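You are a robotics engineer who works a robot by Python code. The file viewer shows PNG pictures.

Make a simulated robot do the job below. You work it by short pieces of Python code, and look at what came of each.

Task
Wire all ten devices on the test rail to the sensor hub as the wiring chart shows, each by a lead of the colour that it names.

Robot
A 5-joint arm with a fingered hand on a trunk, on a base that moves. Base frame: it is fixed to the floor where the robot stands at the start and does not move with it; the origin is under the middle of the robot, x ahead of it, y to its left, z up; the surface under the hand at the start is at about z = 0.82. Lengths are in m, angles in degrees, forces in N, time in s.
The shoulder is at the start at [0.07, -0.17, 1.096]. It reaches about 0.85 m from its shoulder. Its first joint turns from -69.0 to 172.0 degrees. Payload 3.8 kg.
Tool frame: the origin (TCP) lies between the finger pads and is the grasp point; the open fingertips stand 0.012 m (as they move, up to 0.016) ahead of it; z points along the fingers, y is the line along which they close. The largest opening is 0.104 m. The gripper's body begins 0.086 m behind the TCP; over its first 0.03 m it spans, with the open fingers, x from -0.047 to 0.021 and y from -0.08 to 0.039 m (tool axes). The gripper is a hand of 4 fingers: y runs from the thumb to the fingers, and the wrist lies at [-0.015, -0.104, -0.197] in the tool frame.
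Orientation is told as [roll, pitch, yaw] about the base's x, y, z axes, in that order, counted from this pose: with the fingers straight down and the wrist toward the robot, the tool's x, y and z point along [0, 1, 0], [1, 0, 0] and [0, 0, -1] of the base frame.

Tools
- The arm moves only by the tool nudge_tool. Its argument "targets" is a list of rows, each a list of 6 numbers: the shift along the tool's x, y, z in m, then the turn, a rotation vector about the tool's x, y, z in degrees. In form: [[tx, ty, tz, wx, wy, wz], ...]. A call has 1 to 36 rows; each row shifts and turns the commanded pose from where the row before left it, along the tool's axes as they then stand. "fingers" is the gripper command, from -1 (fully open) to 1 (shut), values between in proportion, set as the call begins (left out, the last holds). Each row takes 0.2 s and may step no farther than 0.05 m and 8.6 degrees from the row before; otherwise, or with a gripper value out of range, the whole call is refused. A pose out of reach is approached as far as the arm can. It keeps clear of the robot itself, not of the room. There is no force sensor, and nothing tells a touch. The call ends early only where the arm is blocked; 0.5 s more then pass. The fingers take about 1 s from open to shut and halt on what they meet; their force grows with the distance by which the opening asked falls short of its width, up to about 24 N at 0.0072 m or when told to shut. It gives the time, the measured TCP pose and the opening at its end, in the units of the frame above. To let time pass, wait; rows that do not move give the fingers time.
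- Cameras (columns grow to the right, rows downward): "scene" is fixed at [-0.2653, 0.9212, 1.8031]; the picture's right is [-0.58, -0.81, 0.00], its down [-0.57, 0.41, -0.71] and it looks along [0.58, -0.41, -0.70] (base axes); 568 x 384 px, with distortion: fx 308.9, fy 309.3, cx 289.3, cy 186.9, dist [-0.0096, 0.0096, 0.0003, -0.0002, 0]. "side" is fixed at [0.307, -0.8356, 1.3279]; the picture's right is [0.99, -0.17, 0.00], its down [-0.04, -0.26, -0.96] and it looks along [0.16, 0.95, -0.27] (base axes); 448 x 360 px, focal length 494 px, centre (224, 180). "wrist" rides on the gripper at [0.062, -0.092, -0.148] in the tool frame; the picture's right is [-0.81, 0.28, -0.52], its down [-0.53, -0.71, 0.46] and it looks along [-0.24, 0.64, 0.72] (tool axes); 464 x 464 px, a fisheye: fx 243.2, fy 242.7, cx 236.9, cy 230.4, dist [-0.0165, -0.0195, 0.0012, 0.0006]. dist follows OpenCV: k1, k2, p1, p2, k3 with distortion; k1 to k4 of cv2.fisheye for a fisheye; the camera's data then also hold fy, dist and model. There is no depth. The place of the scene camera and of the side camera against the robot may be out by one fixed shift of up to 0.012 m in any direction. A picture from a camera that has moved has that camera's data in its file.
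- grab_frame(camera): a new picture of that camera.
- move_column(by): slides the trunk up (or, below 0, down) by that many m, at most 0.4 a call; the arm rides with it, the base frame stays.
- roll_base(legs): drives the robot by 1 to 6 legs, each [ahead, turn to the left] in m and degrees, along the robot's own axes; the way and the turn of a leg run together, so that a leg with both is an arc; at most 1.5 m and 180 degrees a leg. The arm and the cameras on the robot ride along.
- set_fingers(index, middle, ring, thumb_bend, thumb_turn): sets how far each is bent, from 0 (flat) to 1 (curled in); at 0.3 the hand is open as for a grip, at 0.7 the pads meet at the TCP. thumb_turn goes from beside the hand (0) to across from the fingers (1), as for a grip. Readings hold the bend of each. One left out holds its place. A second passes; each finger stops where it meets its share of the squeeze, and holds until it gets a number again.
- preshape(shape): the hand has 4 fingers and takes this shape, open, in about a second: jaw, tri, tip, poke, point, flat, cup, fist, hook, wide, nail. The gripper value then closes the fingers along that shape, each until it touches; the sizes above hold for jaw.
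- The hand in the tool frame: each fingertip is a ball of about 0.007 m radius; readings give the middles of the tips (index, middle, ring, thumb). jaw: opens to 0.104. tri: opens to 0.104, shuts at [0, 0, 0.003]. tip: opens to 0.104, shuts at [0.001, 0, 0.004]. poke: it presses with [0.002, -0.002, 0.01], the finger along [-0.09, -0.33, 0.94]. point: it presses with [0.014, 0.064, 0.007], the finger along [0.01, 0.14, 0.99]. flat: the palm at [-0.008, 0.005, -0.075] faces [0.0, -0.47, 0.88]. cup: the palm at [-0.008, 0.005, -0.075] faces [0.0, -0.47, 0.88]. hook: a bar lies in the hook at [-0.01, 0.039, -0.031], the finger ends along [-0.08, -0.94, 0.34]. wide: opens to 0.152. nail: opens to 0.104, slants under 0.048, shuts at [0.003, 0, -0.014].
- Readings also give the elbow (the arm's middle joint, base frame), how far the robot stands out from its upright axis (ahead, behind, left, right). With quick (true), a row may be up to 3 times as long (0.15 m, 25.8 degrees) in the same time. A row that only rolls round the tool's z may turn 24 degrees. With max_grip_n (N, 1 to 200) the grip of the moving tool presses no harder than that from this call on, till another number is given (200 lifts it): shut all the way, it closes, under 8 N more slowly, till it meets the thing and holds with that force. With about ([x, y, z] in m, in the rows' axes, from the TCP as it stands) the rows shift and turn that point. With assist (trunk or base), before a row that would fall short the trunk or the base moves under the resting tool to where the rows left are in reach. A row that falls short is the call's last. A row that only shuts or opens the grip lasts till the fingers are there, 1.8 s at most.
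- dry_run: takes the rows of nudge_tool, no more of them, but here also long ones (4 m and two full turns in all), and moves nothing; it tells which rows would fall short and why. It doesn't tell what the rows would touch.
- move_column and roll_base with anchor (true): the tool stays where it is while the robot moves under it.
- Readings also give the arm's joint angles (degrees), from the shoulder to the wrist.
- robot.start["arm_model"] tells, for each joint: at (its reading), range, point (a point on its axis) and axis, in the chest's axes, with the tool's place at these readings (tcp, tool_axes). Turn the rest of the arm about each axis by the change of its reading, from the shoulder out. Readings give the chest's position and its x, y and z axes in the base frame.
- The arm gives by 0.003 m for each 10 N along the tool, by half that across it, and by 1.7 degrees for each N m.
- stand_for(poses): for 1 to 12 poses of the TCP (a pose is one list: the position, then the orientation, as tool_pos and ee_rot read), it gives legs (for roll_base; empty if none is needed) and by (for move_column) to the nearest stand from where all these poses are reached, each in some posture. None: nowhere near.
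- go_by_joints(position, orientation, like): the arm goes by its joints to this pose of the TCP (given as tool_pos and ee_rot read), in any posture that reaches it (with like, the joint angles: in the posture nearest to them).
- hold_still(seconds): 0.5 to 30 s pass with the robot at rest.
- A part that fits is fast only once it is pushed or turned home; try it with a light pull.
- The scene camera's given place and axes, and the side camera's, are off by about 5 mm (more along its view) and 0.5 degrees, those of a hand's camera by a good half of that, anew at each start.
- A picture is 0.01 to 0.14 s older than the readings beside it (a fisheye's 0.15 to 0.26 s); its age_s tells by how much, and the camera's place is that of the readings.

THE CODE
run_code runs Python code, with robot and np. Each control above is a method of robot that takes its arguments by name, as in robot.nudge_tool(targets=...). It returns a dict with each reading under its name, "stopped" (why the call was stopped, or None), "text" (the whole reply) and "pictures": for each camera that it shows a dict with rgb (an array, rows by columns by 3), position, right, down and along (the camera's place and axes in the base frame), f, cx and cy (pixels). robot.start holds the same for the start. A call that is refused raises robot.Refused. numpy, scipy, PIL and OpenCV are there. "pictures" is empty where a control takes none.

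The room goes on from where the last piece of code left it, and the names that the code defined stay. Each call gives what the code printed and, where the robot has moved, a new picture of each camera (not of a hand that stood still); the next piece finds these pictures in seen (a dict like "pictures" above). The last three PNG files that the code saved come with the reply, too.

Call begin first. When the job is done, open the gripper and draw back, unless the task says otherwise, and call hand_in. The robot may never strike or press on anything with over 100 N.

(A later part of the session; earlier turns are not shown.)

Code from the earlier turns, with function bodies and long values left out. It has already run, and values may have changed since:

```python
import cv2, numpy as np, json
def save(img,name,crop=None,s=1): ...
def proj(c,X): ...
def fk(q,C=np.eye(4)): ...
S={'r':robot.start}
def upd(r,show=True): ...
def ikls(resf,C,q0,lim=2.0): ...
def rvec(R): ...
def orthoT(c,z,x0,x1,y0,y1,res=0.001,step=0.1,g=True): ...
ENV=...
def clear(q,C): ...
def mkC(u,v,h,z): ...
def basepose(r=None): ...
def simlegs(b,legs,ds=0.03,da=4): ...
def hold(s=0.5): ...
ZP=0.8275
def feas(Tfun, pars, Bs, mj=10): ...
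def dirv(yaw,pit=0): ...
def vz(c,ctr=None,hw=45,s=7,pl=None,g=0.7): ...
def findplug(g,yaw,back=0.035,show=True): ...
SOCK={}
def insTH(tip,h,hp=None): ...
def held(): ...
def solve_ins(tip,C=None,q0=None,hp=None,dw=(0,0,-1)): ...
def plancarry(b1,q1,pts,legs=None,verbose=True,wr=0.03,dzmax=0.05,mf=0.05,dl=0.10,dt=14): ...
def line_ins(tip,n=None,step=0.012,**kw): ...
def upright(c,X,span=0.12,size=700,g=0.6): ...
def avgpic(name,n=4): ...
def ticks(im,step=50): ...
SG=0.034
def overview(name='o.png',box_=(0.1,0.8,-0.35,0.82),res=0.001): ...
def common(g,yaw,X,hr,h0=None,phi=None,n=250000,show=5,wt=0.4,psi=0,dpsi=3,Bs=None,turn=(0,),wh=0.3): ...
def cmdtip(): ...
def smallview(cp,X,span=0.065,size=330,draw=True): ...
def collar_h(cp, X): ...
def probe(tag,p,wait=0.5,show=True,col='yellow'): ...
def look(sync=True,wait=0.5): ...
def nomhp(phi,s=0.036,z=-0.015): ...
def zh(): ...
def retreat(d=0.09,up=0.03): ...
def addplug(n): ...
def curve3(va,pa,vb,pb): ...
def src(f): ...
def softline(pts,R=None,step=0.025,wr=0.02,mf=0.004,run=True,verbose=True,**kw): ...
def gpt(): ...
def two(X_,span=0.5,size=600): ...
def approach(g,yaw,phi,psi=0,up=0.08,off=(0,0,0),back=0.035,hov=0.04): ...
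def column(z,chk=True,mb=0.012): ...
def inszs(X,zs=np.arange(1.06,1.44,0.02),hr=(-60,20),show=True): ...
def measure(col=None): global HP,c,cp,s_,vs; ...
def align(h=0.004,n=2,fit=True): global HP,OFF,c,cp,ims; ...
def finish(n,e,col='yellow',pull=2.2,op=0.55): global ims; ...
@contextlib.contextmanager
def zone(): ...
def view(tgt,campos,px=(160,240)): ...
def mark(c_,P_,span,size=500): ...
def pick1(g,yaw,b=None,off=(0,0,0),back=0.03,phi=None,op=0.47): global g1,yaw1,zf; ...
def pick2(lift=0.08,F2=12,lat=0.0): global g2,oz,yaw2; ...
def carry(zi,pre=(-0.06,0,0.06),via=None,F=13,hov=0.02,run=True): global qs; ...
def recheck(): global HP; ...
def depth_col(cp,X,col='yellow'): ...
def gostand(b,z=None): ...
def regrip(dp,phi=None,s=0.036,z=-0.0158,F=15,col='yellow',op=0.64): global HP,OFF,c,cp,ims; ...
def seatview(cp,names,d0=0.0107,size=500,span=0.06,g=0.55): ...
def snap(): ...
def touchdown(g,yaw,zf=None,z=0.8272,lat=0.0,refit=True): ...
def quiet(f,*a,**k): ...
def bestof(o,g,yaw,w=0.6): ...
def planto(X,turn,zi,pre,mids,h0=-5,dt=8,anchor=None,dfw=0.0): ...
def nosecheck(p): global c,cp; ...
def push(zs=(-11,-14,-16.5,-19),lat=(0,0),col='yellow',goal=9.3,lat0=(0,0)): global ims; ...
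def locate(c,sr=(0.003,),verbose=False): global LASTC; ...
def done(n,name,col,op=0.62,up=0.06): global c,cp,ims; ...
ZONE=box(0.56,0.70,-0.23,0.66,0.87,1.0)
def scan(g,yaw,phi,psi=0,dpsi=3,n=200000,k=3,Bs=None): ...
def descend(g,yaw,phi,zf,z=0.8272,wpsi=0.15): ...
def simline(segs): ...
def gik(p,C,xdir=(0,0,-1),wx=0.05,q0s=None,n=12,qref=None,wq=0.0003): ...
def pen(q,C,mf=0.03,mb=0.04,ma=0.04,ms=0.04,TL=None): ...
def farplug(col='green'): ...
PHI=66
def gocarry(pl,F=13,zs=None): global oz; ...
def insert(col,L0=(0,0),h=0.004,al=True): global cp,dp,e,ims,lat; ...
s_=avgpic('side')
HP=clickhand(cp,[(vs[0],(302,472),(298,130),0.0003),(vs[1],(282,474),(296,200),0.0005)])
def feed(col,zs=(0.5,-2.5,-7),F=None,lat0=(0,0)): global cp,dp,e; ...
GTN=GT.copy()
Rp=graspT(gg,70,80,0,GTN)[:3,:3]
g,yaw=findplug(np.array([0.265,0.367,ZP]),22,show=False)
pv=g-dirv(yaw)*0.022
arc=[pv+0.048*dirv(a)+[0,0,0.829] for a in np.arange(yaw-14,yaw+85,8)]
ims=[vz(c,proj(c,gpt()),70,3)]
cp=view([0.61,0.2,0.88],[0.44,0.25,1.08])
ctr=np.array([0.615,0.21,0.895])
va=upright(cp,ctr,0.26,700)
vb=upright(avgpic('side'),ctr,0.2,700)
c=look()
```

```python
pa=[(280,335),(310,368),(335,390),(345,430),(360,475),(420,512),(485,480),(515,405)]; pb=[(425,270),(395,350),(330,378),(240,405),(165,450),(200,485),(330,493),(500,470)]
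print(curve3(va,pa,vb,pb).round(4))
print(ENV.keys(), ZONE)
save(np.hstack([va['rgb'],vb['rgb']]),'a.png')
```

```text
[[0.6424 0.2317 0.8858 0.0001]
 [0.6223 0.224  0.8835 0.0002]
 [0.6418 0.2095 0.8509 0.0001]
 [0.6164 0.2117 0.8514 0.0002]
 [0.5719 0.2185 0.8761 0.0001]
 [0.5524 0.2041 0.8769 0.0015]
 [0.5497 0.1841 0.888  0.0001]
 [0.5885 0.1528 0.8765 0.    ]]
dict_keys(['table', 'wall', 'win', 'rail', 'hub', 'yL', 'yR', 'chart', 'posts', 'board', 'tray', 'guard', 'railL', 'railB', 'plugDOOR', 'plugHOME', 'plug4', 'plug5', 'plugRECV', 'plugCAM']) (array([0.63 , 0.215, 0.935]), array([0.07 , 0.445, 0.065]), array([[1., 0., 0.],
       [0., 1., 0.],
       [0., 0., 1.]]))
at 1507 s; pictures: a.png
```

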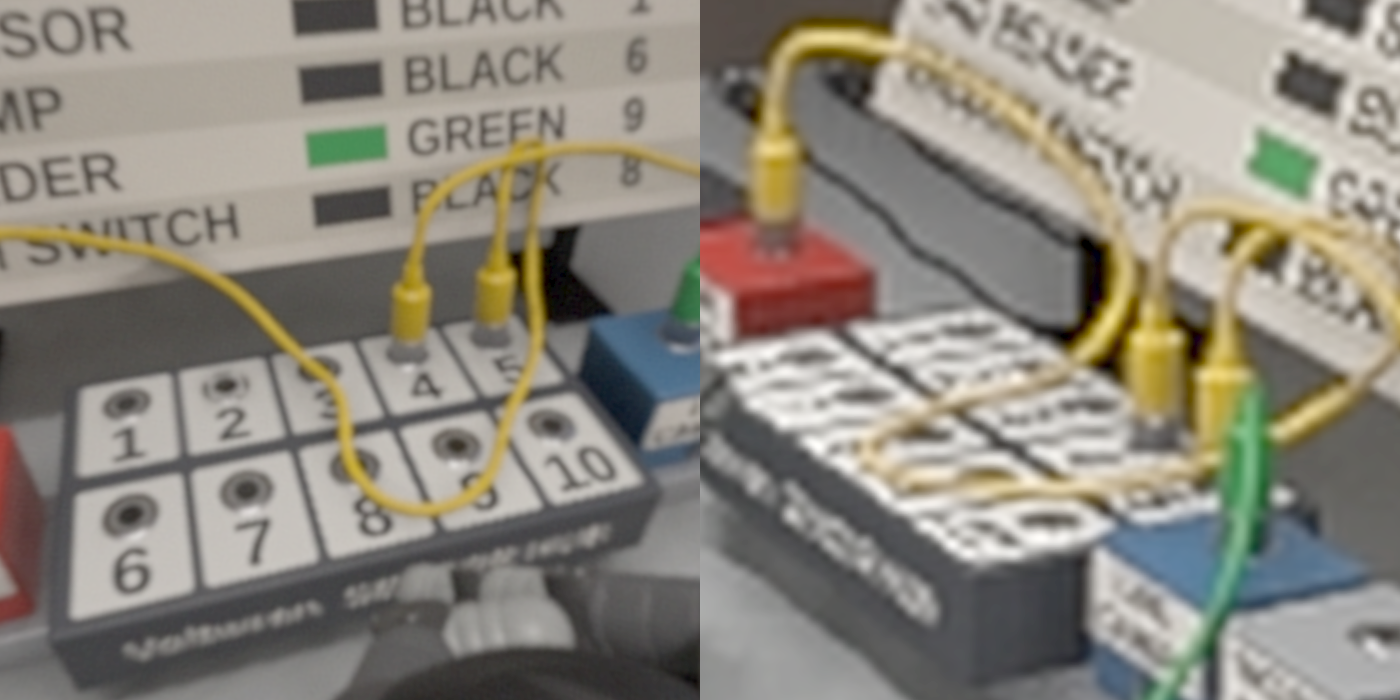

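```python
upd(robot.preshape(shape='nail'),False); GT=GTN.copy(); print(GT,PHI,SG)
X=SOCK[3]
g=np.array([0.215,0.396,ZP]); yaw=138
o=quiet(common,g,yaw,X,(-38,-22),-30,wt=0.4,turn=(0,-15,-30,15),n=400000,wh=0.4,dpsi=2,show=30); b=bestof(o,g,yaw)
print(basepose())
im=overview()
```

```text
[ 0.003  -0.0005 -0.0148] 66 0.034
base [-0.3   0.2  77.48  1.33] psi -0.0 [-46.  63.  91.  -2. 101.] | turn -15 z 1.16 h -31 dh -5.8 [ 15.  62.  50. -22. -15.] s -23.9 sens 1.5
base [-0.3   0.2  77.48  1.33] psi -0.0 [-46.  63.  91.  -2. 101.] | turn -30 z 1.12 h -32 dh -1.6 [ 44.  42.  48. -28. -48.] s -23.8 sens 1.5
base [-0.27  0.25 74.88  1.36] psi -0.4 [-47.  54.  92.  -1.  90.] | turn -30 z 1.20 h -30 dh -2.3 [ 29.  43.  54. -21. -40.] s -24.1 sens 2.1
[-0.2516  0.3851 47.8051  1.3582]
at 1510 s; pictures: scene, wrist, side, o.png
```

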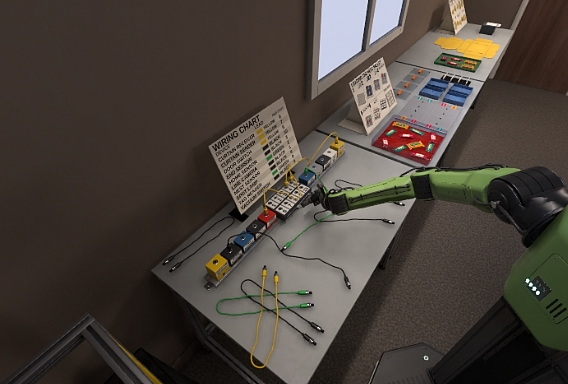

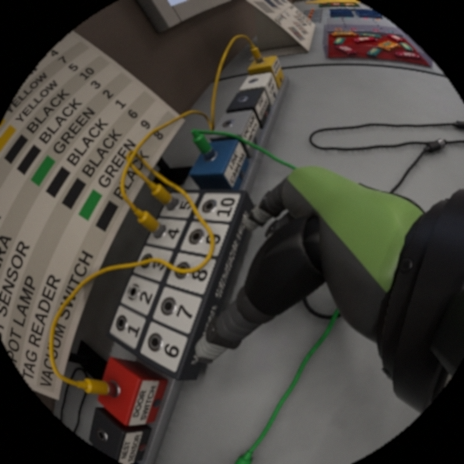

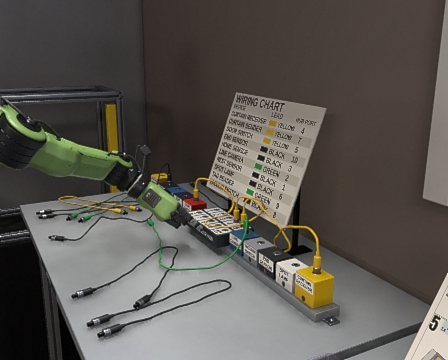

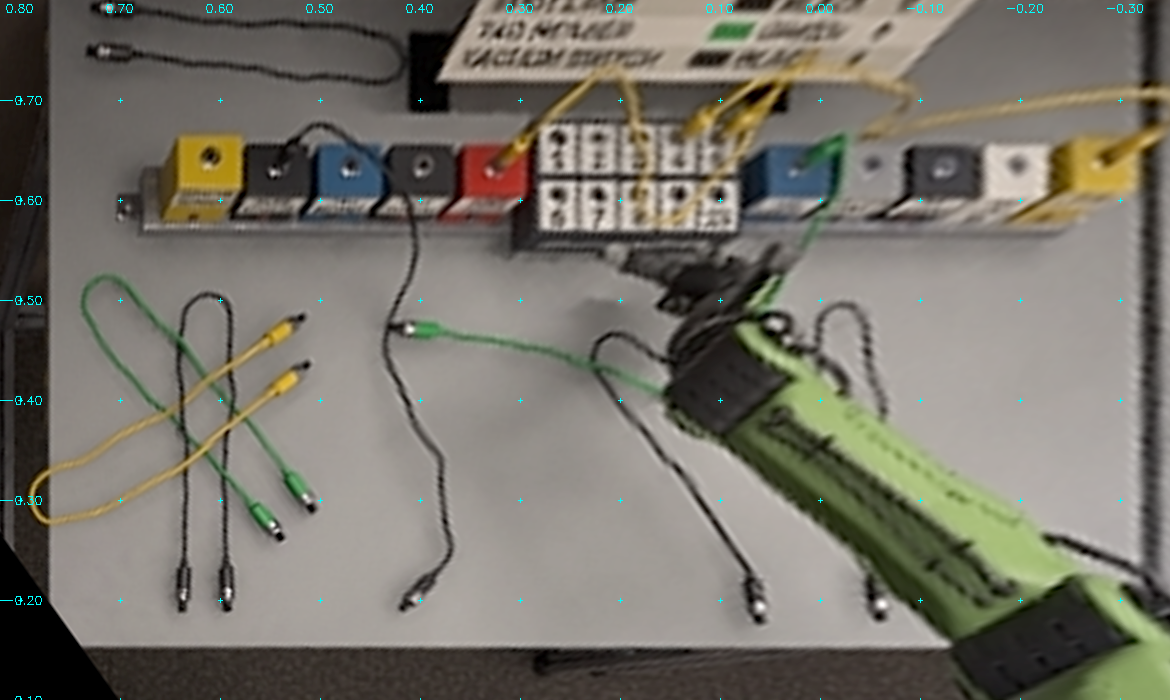

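```python
print(gpt())
pick1(g,yaw,b)
```

```text
[0.5017 0.2146 0.9096]
legs [[0.0, 26.064], [-0.192, 0.0], [0.0, 3.606]] clear 0.230 free 0.188 end [-0.3032  0.2006 77.4754]
t 1521.5 stop None tcp [0.1287 0.5337 1.0878] open 0.0933 q [-34.9  70.3 125.4 -40.6  90.1] chest [-0.3046  0.1999  1.4565] hd 77.44
open 0.0268 tips [[0.0017, 0.0186, -0.0139], [-0.0092, -0.0045, -0.0478]] [0.0022, -0.0216, -0.0146]
z 1.324 psi 0.4 [-47.  64.  92.  -3. 101.]
plug [  0.2166   0.3926 136.9649] rms 7.2
shift [ 1.6 -3.4  0. ] -1.0 hover q [-49.  67.  87.   3. 105.] pick q [-48.  65.  92.  -3. 103.] [1.3 0.  0. ] {'f': -0.001, 'b': 0.043, 'a': 0.121, 's': 0.257}
at 1528 s; pictures: scene, wrist, side, p.png
```

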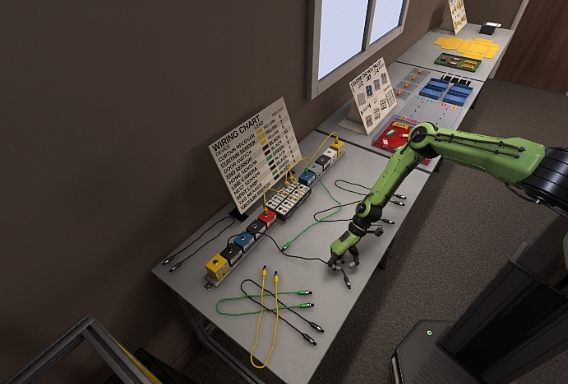

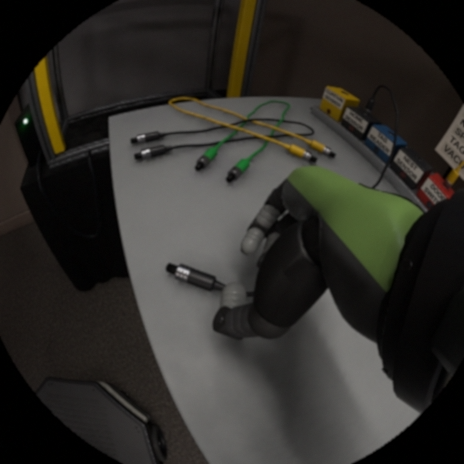

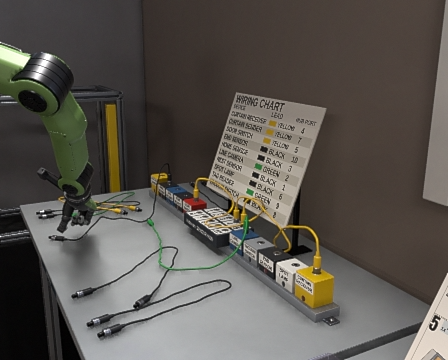

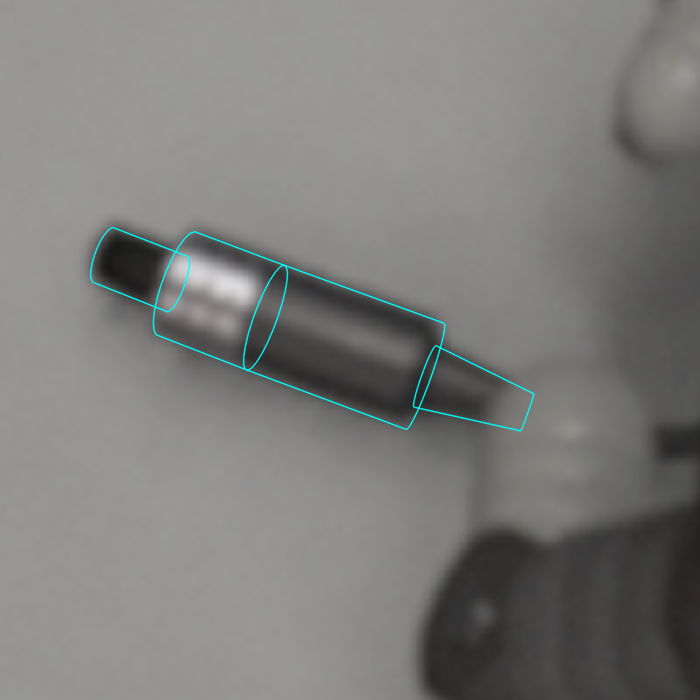

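```python
pick2(0.08)
HOMEP=SOCK['HOME']+[0,0,0.05]
pl=planto(X,-15,1.16,(-0.07,0.02,0.07),[np.array([0.36,0.36,1.02])],h0=-30,dt=6,anchor=HOMEP)
```

```text
z 1.332 psi -0.4 [-46.  62.  91.  -3.  99.]
refit [1.7 1.9] 3.6 rms 8.7
e [-1.6  0.  -0.2]
stopped None tips [0.8281 0.8292] lag [-0.4  0.6  2.5]
open 0.0111 tips [[0.0027, 0.0104, -0.0139], [-0.0095, -0.0042, -0.049]] [0.003, -0.0155, -0.0164]
hand fit tip [ 0.031  -0.0014  0.0044] phi 60.0 skew 0.0 pinch at s=0.0346 y=-0.0014 z=-0.0129 rms 8.9 tips z -0.0127 -0.0146 sep 0.0239
opening 0.0082
hand fit tip [ 0.0312 -0.0014  0.0043] phi 60.1 skew 0.0 pinch at s=0.0349 y=-0.0014 z=-0.0131 rms 9.4 tips z -0.0127 -0.0146 sep 0.0239
0.0082
h [-45.3311] [ 30.  58.  44. -38. -17.]
0 [ 0. -5.] z 1.38 [-49.  74.  91.   1.  97.] [0.24 0.42 0.95] [0.25 0.37 0.9 ] rot 11 d [-0.8  0.5 -0.2] clr 0.089
1 [ 0. -5.] z 1.34 [-44.  84.  77.  32.  94.] [0.3  0.41 0.98] [0.31 0.36 0.94] rot 36 d [-0.9  0.3 -0.2] clr 0.099
2 [ 0. -5.] z 1.29 [-34.  88.  69.  45.  85.] [0.36 0.4  1.03] [0.37 0.34 0.98] rot 54 d [-0.9  0.2 -0.3] clr 0.133
3 [0 0] z 1.25 [-30.  89.  63.  45.  73.] [0.43 0.34 1.02] [0.43 0.34 0.97] rot 61 d [-0.8  0.3 -0.5] clr 0.099
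4 [0 0] z 1.20 [-26.  88.  53.  47.  59.] [0.5 0.3 1. ] [0.5  0.3  0.96] rot 67 d [-0.6  0.3 -0.7] clr 0.044
5 [0 0] z 1.16 [-24.  88.  46.  56.  38.] [0.52 0.27 0.98] [0.52 0.27 0.94] rot 80 d [-0.4  0.1 -0.9] clr 0.028
steps 6 worst 0.028 last -0.051 dq [  45.  -24.   28. -128.  -44.] box [0.23 0.27 0.9 ] [0.52 0.42 1.03]
max dist to anchor 0.404
at 1540 s; pictures: scene, wrist, side, a.png
```

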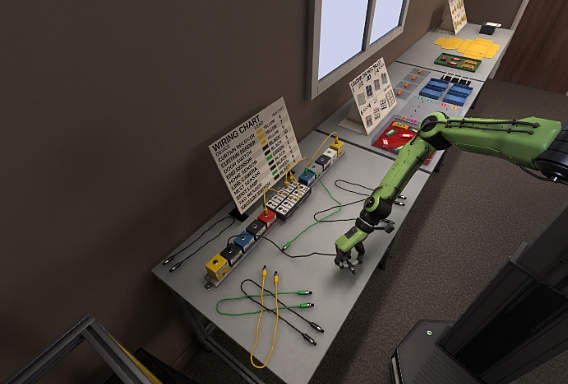

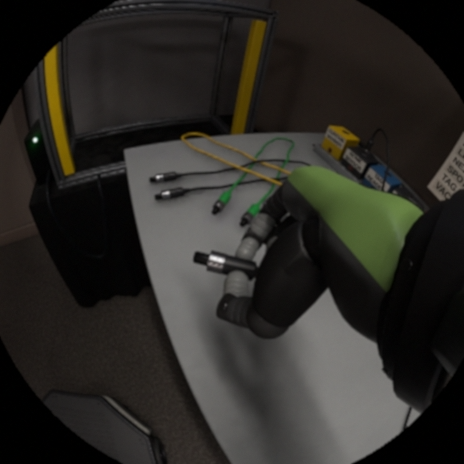

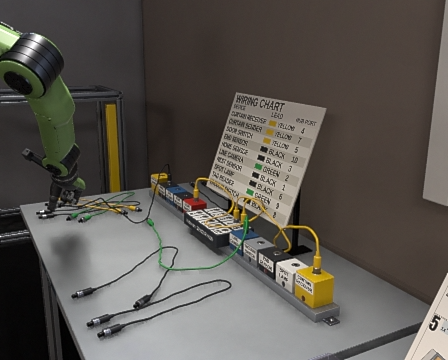

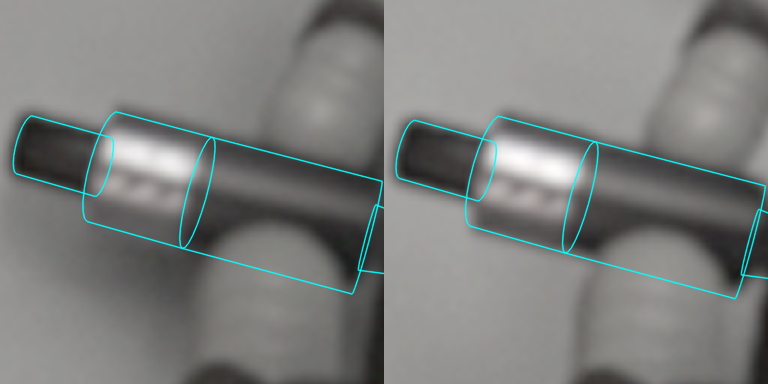

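```python
b0=basepose()
for tn in (0,-15,-22,-30,-40):
    for z in (1.12,1.16,1.20,1.24,1.28):
        Bs=np.r_[b0[:2],b0[2]+tn,z][None]
        hs,q=feas(lambda h:insTH(X+[0,0,-0.01],h),np.arange(-60,1,3),Bs,mj=5); h2,_=feas(lambda h:insTH(X+[0,0,0.03],h),np.arange(-75,16,3),Bs,mj=5)
        print(tn,z,hs.round(0),(h2-hs).round(1),q[0].round(0))
```

```text
0 1.12 [nan] [nan] [nan nan nan nan nan]
0 1.16 [nan] [nan] [nan nan nan nan nan]
0 1.2 [-32.] [nan] [-30.  78.  40. -11.  41.]
0 1.24 [nan] [nan] [nan nan nan nan nan]
0 1.28 [nan] [nan] [nan nan nan nan nan]
-15 1.12 [-48.] [-2.] [ 33.  60.  48. -45. -18.]
-15 1.16 [-45.] [-3.1] [ 30.  58.  45. -38. -17.]
-15 1.2 [-42.] [-3.8] [ 29.  56.  39. -28. -18.]
-15 1.24 [nan] [nan] [nan nan nan nan nan]
-15 1.28 [nan] [nan] [nan nan nan nan nan]
-22 1.12 [-43.] [-1.6] [ 41.  51.  48. -42. -31.]
-22 1.16 [-41.] [-2.1] [ 39.  50.  43. -34. -31.]
-22 1.2 [-38.] [-2.4] [ 39.  48.  36. -26. -32.]
-22 1.24 [nan] [nan] [nan nan nan nan nan]
-22 1.28 [nan] [nan] [nan nan nan nan nan]
-30 1.12 [-38.] [-1.] [ 50.  40.  44. -37. -44.]
-30 1.16 [-37.] [-1.4] [ 49.  39.  38. -30. -44.]
-30 1.2 [nan] [nan] [nan nan nan nan nan]
-30 1.24 [nan] [nan] [nan nan nan nan nan]
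-30 1.28 [nan] [nan] [nan nan nan nan nan]
-40 1.12 [-34.] [-0.6] [ 62.  28.  32. -30. -57.]
-40 1.16 [nan] [nan] [nan nan nan nan nan]
-40 1.2 [nan] [nan] [nan nan nan nan nan]
-40 1.24 [nan] [nan] [nan nan nan nan nan]
-40 1.28 [nan] [nan] [nan nan nan nan nan]
at 1540 s; pictures: none, as the robot has not moved
```

```python
def planto(X,turn,zi,pre,mids,h0=-5,dt=8,anchor=None,wr=0.03,legs=None):
    b0=basepose(); legs=legs or [[0,turn]]; b1=np.r_[simlegs(b0,legs)[-1][:3],zi]; Bs=b1[None]
    hs,q=feas(lambda h:insTH(X+[0,0,-0.01],h),np.arange(h0-30,h0+31,4),Bs,mj=5); q=q[0]; print('h',hs,q.round(0)); C1=mkC(*b1)
    for t in (0.25,0.5,0.75,1): q=solve_ins(X+np.array(pre)*t,C1,q)
    pts=[S['Tc'][:3,3]]+list(mids)+[fk(q,C1)[:3,3]]; print('end q',q.round(0),pts[-1].round(3))
    with zone(): pl=plancarry(b1,q,pts,legs=legs,dt=dt,mf=0.03,wr=wr)
    if anchor is not None: print('max dist to anchor %.3f'%np.linalg.norm(pl['trace']-anchor,axis=1).max())
    return pl
for wr in (0.03,0.003):
    pl=planto(X,-30,1.16,(-0.08,0.03,0.08),[np.array([0.36,0.36,1.02])],h0=-30,dt=4,anchor=HOMEP,wr=wr)
```

```text
h [-36.8034] [ 49.  39.  38. -30. -44.]
end q [ 37.  42.  78. -63. -35.] [0.563 0.242 0.982]
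0 [ 0.   -3.75] z 1.39 [-48.  71.  91.   1.  96.] [0.23 0.41 0.94] [0.24 0.38 0.9 ] rot 8 d [-0.8  0.5 -0.2] clr 0.090
1 [ 0.   -3.75] z 1.36 [-46.  81.  82.  23.  91.] [0.27 0.41 0.96] [0.29 0.37 0.93] rot 27 d [-0.9  0.3 -0.2] clr 0.097
2 [ 0.   -3.75] z 1.33 [-39.  84.  73.  40.  83.] [0.32 0.4  0.99] [0.33 0.36 0.96] rot 43 d [-0.9  0.2 -0.3] clr 0.119
3 [ 0.   -3.75] z 1.29 [-31.  85.  69.  48.  73.] [0.36 0.39 1.02] [0.37 0.35 0.99] rot 55 d [-0.9  0.2 -0.4] clr 0.144
4 [ 0.   -3.75] z 1.26 [-26.  85.  70.  42.  58.] [0.41 0.37 1.02] [0.42 0.32 0.98] rot 57 d [-0.7  0.2 -0.7] clr 0.116
5 [ 0.   -3.75] z 1.23 [ -1.  62. 106. -63.  14.] [0.45 0.34 1.02] [0.46 0.29 0.98] rot 23 d [ 0.   0.2 -1. ] clr 0.080
6 [ 0.   -3.75] z 1.19 [ 17.  52.  97. -66.  -7.] [0.49 0.31 1.01] [0.5  0.26 0.98] rot 13 d [ 0.   0.2 -1. ] clr 0.045
7 [ 0.   -3.75] z 1.16 [ 20.  49.  94. -58. -28.] [0.52 0.28 1.  ] [0.52 0.23 0.97] rot 16 d [ 0.1 -0.1 -1. ] clr 0.027
steps 8 worst 0.027 last -0.017 dq [ 17.  -7. -15.  -5.  -7.] box [0.22 0.23 0.9 ] [0.52 0.41 1.02]
max dist to anchor 0.409
h [-36.8034] [ 49.  39.  38. -30. -44.]
end q [ 37.  42.  78. -63. -35.] [0.563 0.242 0.982]
0 [ 0.   -3.75] z 1.39 [-48.  71.  91.   2.  91.] [0.23 0.41 0.94] [0.24 0.38 0.9 ] rot 13 d [-0.8  0.5 -0.3] clr 0.091
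1 [ 0.   -3.75] z 1.36 [-46.  81.  81.  26.  81.] [0.27 0.41 0.96] [0.29 0.37 0.93] rot 35 d [-0.9  0.2 -0.3] clr 0.098
2 [ 0.   -3.75] z 1.33 [-39.  83.  72.  45.  69.] [0.32 0.4  0.99] [0.33 0.36 0.96] rot 52 d [-0.9  0.1 -0.4] clr 0.120
3 [ 0.   -3.75] z 1.29 [-29.  84.  68.  54.  55.] [0.36 0.39 1.03] [0.37 0.35 0.99] rot 66 d [-0.8  0.1 -0.6] clr 0.144
4 [ 0.   -3.75] z 1.26 [-24.  83.  68.  49.  38.] [0.41 0.37 1.02] [0.42 0.32 0.99] rot 70 d [-0.5  0.2 -0.8] clr 0.126
5 [ 0.   -3.75] z 1.23 [-20.  82.  73.  34.  18.] [0.46 0.35 1.01] [0.47 0.3  0.98] rot 70 d [-0.2  0.2 -1. ] clr 0.082
6 [ 0.   -3.75] z 1.19 [  9.  57.  99. -55.  -8.] [0.5  0.31 1.01] [0.5  0.26 0.98] rot 22 d [ 0.1  0.1 -1. ] clr 0.044
7 [ 0.   -3.75] z 1.16 [ 17.  51.  94. -52. -32.] [0.52 0.28 1.  ] [0.53 0.23 0.97] rot 23 d [ 0.2 -0.1 -1. ] clr 0.027
steps 8 worst 0.027 last -0.017 dq [ 20.  -9. -15. -10.  -3.] box [0.22 0.23 0.9 ] [0.53 0.41 1.03]
max dist to anchor 0.409
at 1540 s; pictures: none, as the robot has not moved
```

```python
WQ=[2e-4,6e-4,False]
def softq(p,R,C,q0,wr=0.03,mf=0.05,qref=None):
    qref=q0 if qref is None else qref
    def res(T,q):
        return np.r_[(T[:3,3]-p),rvec(T[:3,:3]@R.T)*wr,pen(q,C,mf,0.05,0.05,0.04)*6,(q-q0)*WQ[0],(q-qref)*WQ[1],np.maximum(0,30-q[2])*2e-3]*100
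    return ikls(res,C,qref if WQ[2] else q0,5)[0]
WQ[:]=[1e-4,1.5e-3,True]
pl=planto(X,-30,1.16,(-0.11,0.05,0.08),[np.array([0.30,0.38,1.02])],h0=-30,dt=4,anchor=HOMEP,wr=0.02)
```

```text
h [-36.8034] [ 49.  39.  38. -30. -44.]
end q [ 34.  41.  87. -67. -34.] [0.533 0.263 0.982]
0 [ 0.   -3.75] z 1.39 [-45.  67.  92.  -2.  90.] [0.23 0.42 0.93] [0.24 0.38 0.9 ] rot 10 d [-0.8  0.5 -0.2] clr 0.085
1 [ 0.   -3.75] z 1.36 [-42.  76. 100. -14.  74.] [0.26 0.44 0.95] [0.28 0.4  0.91] rot 24 d [-0.8  0.4 -0.5] clr 0.090
2 [ 0.   -3.75] z 1.33 [-32.  74. 114. -47.  53.] [0.3  0.44 0.99] [0.32 0.4  0.96] rot 32 d [-0.4  0.3 -0.8] clr 0.104
3 [ 0.   -3.75] z 1.29 [-21.  70. 115. -56.  37.] [0.35 0.41 1.01] [0.36 0.37 0.97] rot 33 d [-0.2  0.3 -0.9] clr 0.142
4 [ 0.   -3.75] z 1.26 [-11.  65. 112. -60.  21.] [0.39 0.38 1.01] [0.4  0.34 0.97] rot 29 d [-0.1  0.2 -1. ] clr 0.150
5 [ 0.   -3.75] z 1.23 [  1.  58. 107. -62.   6.] [0.44 0.36 1.01] [0.44 0.31 0.97] rot 23 d [-0.   0.2 -1. ] clr 0.108
6 [ 0.   -3.75] z 1.19 [ 14.  51. 101. -65. -10.] [0.48 0.33 1.  ] [0.48 0.28 0.97] rot 15 d [ 0.   0.1 -1. ] clr 0.067
7 [ 0.   -3.75] z 1.16 [ 28.  44.  92. -67. -26.] [0.51 0.3  1.  ] [0.52 0.25 0.97] rot 5 d [ 0.  0. -1.] clr 0.029
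steps 8 worst 0.029 last 0.014 dq [ 6. -3. -5. -0. -8.] box [0.22 0.25 0.9 ] [0.52 0.44 1.01]
max dist to anchor 0.410
at 1540 s; pictures: none, as the robot has not moved
```

```python
gocarry(pl)
save(two(np.array([0.58,0.33,0.9]),0.5,600),'a.png')
```

```text
t 1566.7 stop None tcp [0.5201 0.2456 0.9669] open 0.0083 q [ 27.7  44.4  91.2 -66.3 -25.8] chest [-0.3049  0.1993  1.161 ] hd 47.37
hand fit tip [ 0.0318 -0.0019  0.0017] phi 62.2 skew 0.0 pinch at s=0.0349 y=-0.0019 z=-0.0145 rms 9.9 tips z -0.0129 -0.0147 sep 0.0238
z 1.10 h -37 dh -1.0 [ 51.  41.  46. -38. -46.] f 0.001 chart b 0.040 a 0.076 s 0.223 side 0.012
z 1.13 h -36 dh -1.2 [ 49.  40.  42. -33. -46.] f 0.001 chart b 0.040 a 0.098 s 0.220 side 0.012
z 1.16 h -35 dh -1.4 [ 49.  39.  37. -27. -46.] f 0.002 chart b 0.040 a 0.106 s 0.218 side 0.011
z 1.19 h -34 dh -1.5 [ 50.  38.  30. -20. -47.] f 0.002 chart b 0.040 a 0.106 s 0.217 side 0.011
at 1569 s; pictures: scene, wrist, side, h.png, a.png
```

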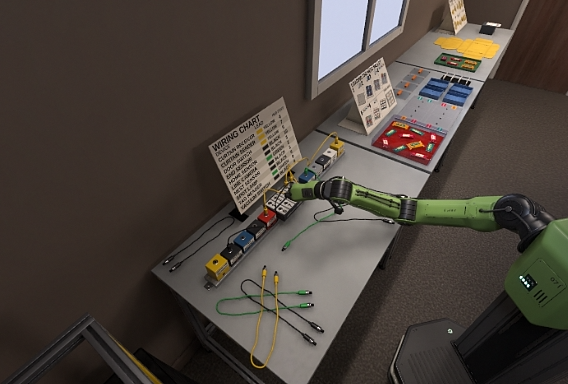

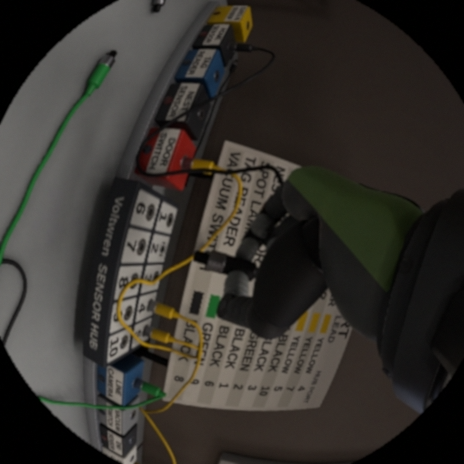

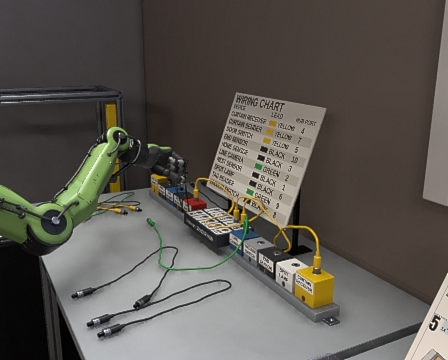

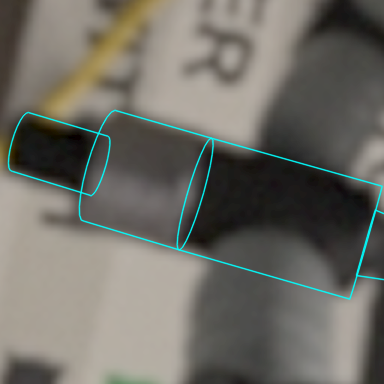

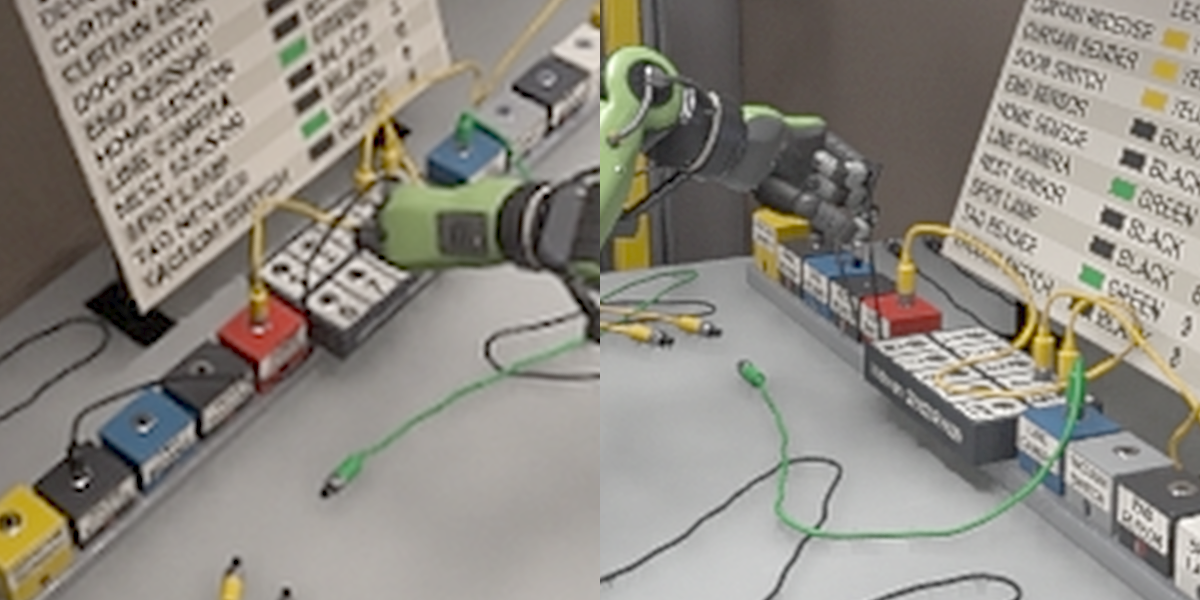

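```python
print(ENV['chart']); print(cmdtip())
HEX=np.array([0.6005,0.566,0.936])
column(1.36,False)
line_ins([0.60,0.245,1.165],step=0.015); hold(1.0)
print(cmdtip(),np.linalg.norm(cmdtip()+[0,0,0.062]-HEX),S['q'].round(0),clear(S['q'],S['C']),held())
save(two(np.array([0.62,0.38,1.02]),0.55,600),'a.png')
```

```text
(array([0.7185, 0.22  , 1.037 ]), array([0.006, 0.218, 0.153]), array([[ 0.9342,  0.    ,  0.3567],
       [ 0.    ,  1.    ,  0.    ],
       [-0.3567,  0.    ,  0.9342]]))
[0.52   0.2675 0.9535]
[0.6   0.245 1.165] 0.4332692580832378 [ 47.  41.  63. -52. -44.] {'f': (np.float64(0.13965968570560397), 'chart'), 'b': (np.float64(0.1938357720656843), 'chart'), 'a': (np.float64(0.31922672433335486), 'table'), 's': np.float64(0.21933734725086457)} True
at 1574 s; pictures: scene, wrist, side, a.png
```

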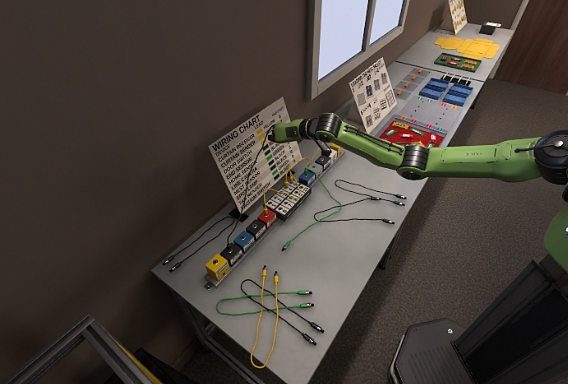

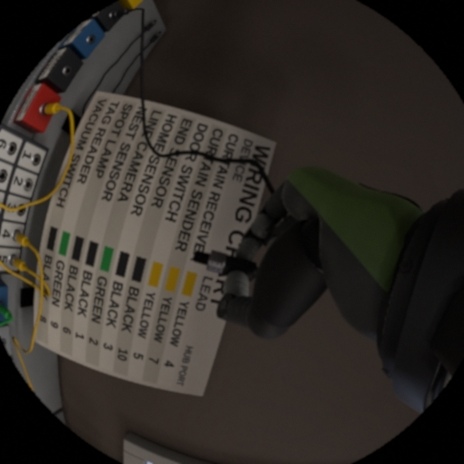

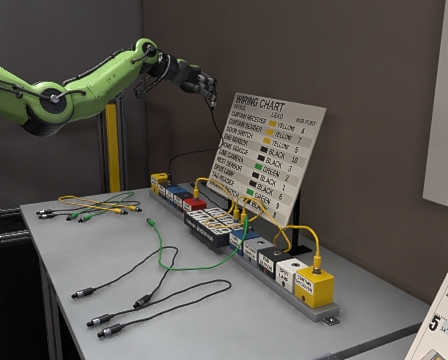

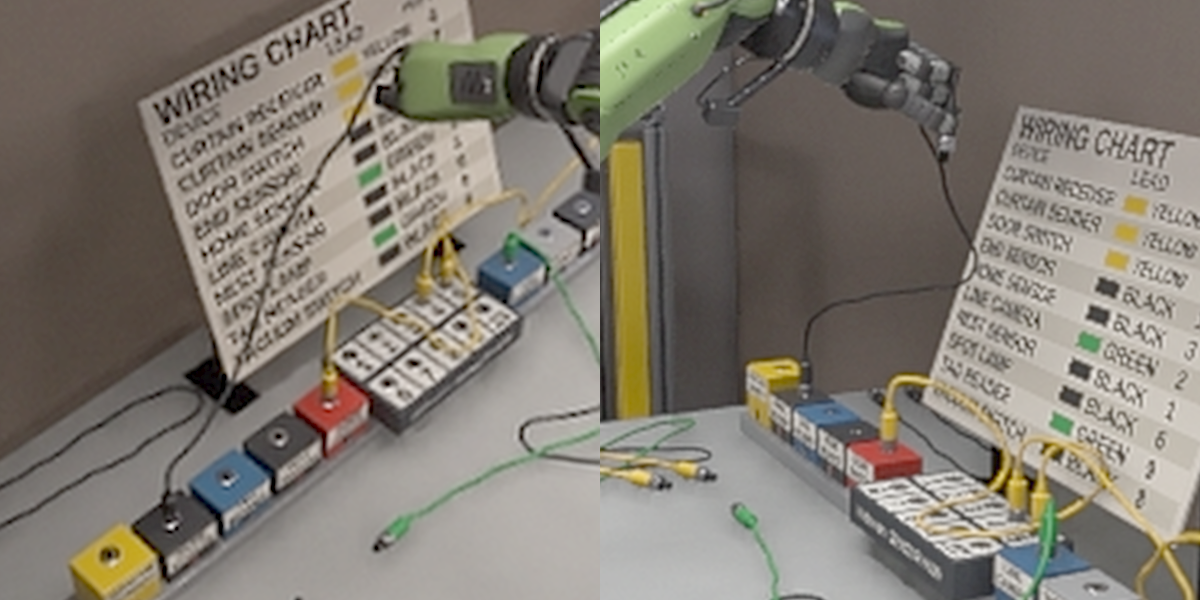

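```python
for u in (0.66,0.675,0.69):
    q=solve_ins(np.array([u,0.24,1.15]),S['C'],S['q']); T=fk(q,S['C']); print(u,q.round(0),(T@np.r_[HP['tip'],1])[:3].round(3),(T[:3,:3]@HP['d']).round(2),clear(q,S['C'])['f'])
line_ins([0.66,0.24,1.14],step=0.015)
line_ins([0.675,0.24,1.12],step=0.015)
column(1.31,False); hold(0.5)
print(cmdtip(),S['q'].round(0),clear(S['q'],S['C']),held())
save(two(np.array([0.62,0.38,1.0]),0.55,600),'a.png')
```

```text
0.66 [ 66.  38.  26. -30. -57.] [0.66 0.24 1.15] [ 0.  0. -1.] (np.float64(0.07930609058943572), 'chart')
solve_ins cost 16.797639365682322
0.675 [ 75.  38.  10. -18. -63.] [0.671 0.24  1.151] [ 0.04  0.   -1.  ] (np.float64(0.07151672533655526), 'chart')
solve_ins cost 135.09632795856598
0.69 [ 73.  38.  11. -13. -62.] [0.678 0.238 1.152] [ 0.11  0.01 -0.99] (np.float64(0.06846123766408424), 'chart')
solve_ins cost 3.589653983428442
solve_ins cost 41.60572198852914
[0.6684 0.2392 1.0729] [ 71.  37.  11. -14. -60.] {'f': (np.float64(0.047573028909365746), 'chart'), 'b': (np.float64(0.10481002718304676), 'chart'), 'a': (np.float64(0.22994927236094098), 'chart'), 's': np.float64(0.235286798048989)} True
at 1578 s; pictures: scene, wrist, side, a.png
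```

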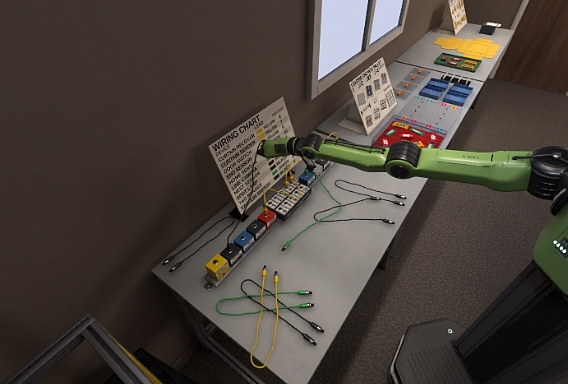

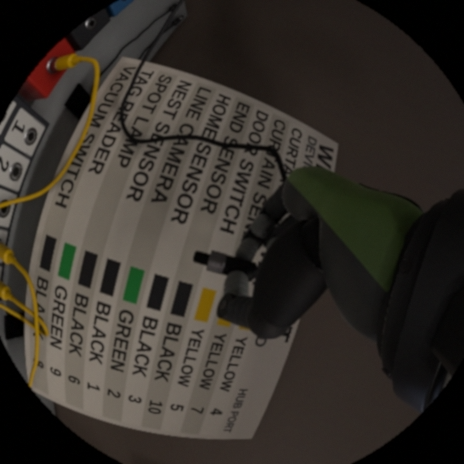

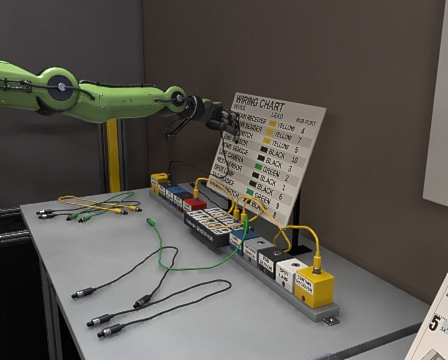

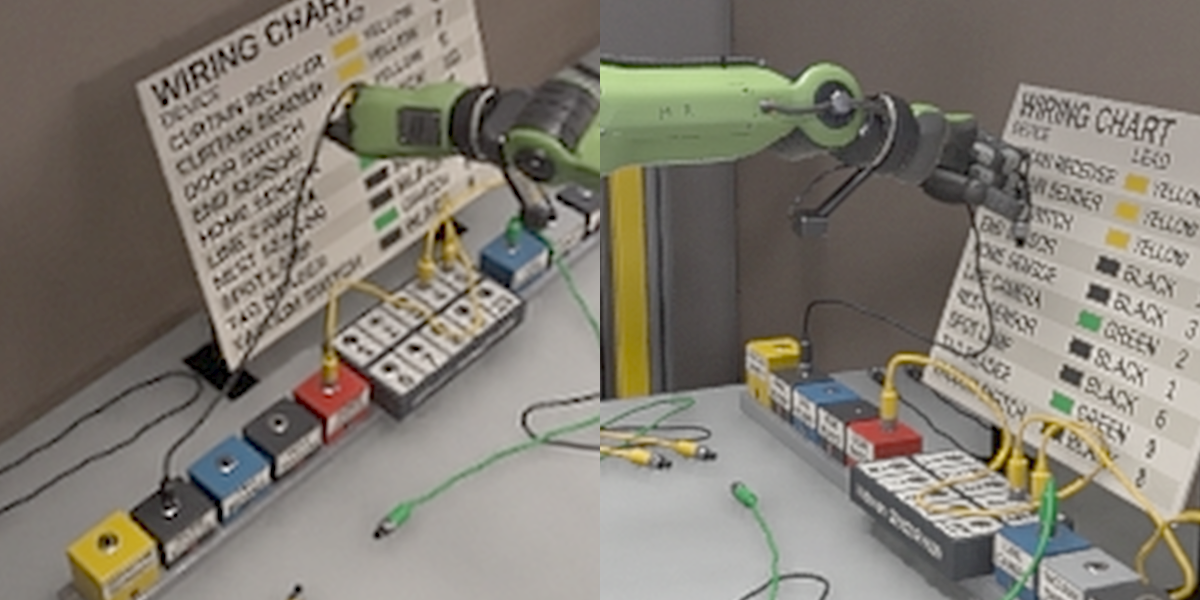

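```python
line_ins([0.66,0.235,1.07]); column(1.25,False); print(cmdtip(),clear(S['q'],S['C'])['f'])
line_ins([0.648,0.228,1.005]); column(1.20,False); hold(0.5)
print(cmdtip(),S['q'].round(0),clear(S['q'],S['C']),held())
save(two(np.array([0.62,0.38,0.95]),0.5,600),'a.png')
```

```text
[0.66   0.235  1.0094] (np.float64(0.02959294819292957), 'chart')
[0.648 0.228 0.955] [ 57.  39.  34. -31. -51.] {'f': (np.float64(0.020496849635651772), 'chart'), 'b': (np.float64(0.07485773880716591), 'chart'), 'a': (np.float64(0.18173939745044237), 'hub'), 's': np.float64(0.22693152412848033)} True
at 1582 s; pictures: scene, wrist, side, a.png
```

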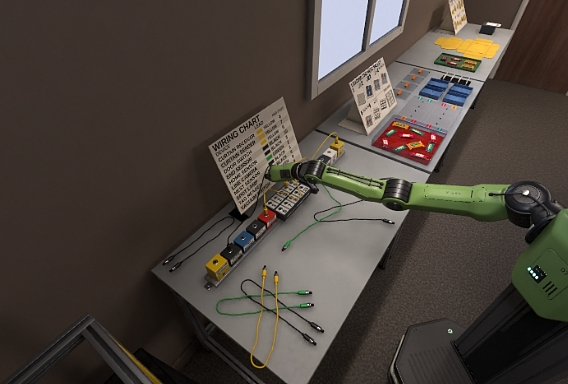

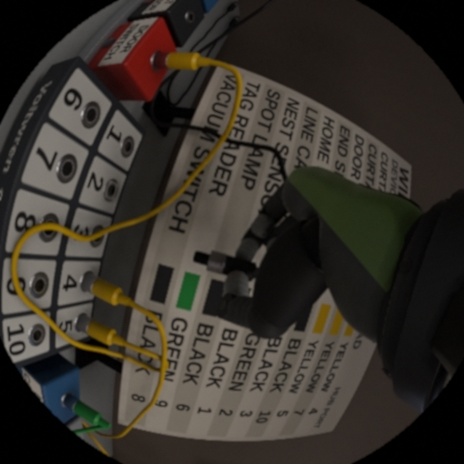

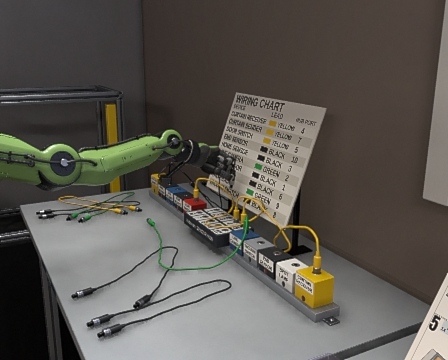

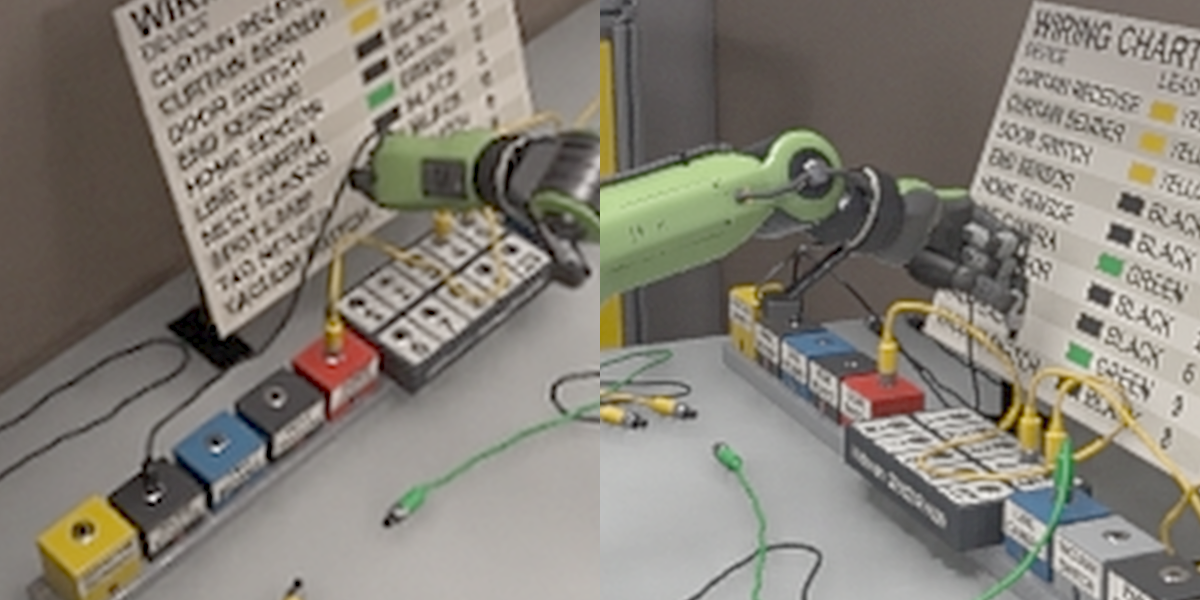

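```python
line_ins([0.636,0.218,0.955]); column(1.16,False); line_ins(X+[0,-0.003,0.028])
print(S['q'].round(0),clear(S['q'],S['C']))
measure()
va=upright(cp,X+[0,0,0.012],0.12,600); vb=upright(s_,X+[0,0,0.012],0.12,600)
save(np.hstack([va['rgb'],vb['rgb']]),'b.png')
```

```text
[ 49.  41.  44. -35. -45.] {'f': (np.float64(0.011609933821770476), 'plug4'), 'b': (np.float64(0.06872968365754856), 'chart'), 'a': (np.float64(0.1287331135554184), 'table'), 's': np.float64(0.2214126098776853)}
pnp n 29 inl 25 med 0.14 corr [-0.97 -0.15 -2.05 -0.03 -0.05  0.02]
hand fit tip [ 0.0313 -0.0014  0.0027] phi 63.8 skew 0.0 pinch at s=0.0338 y=-0.0014 z=-0.0122 rms 8.2 tips z -0.0114 -0.0147 sep 0.0248
open 0.0076 q [ 49.  41.  45. -35. -45.] tip err [-0.6 -3.3 25.5] d [-0.02   0.014 -1.   ]
at 1586 s; pictures: scene, wrist, side, a.png, b.png
```

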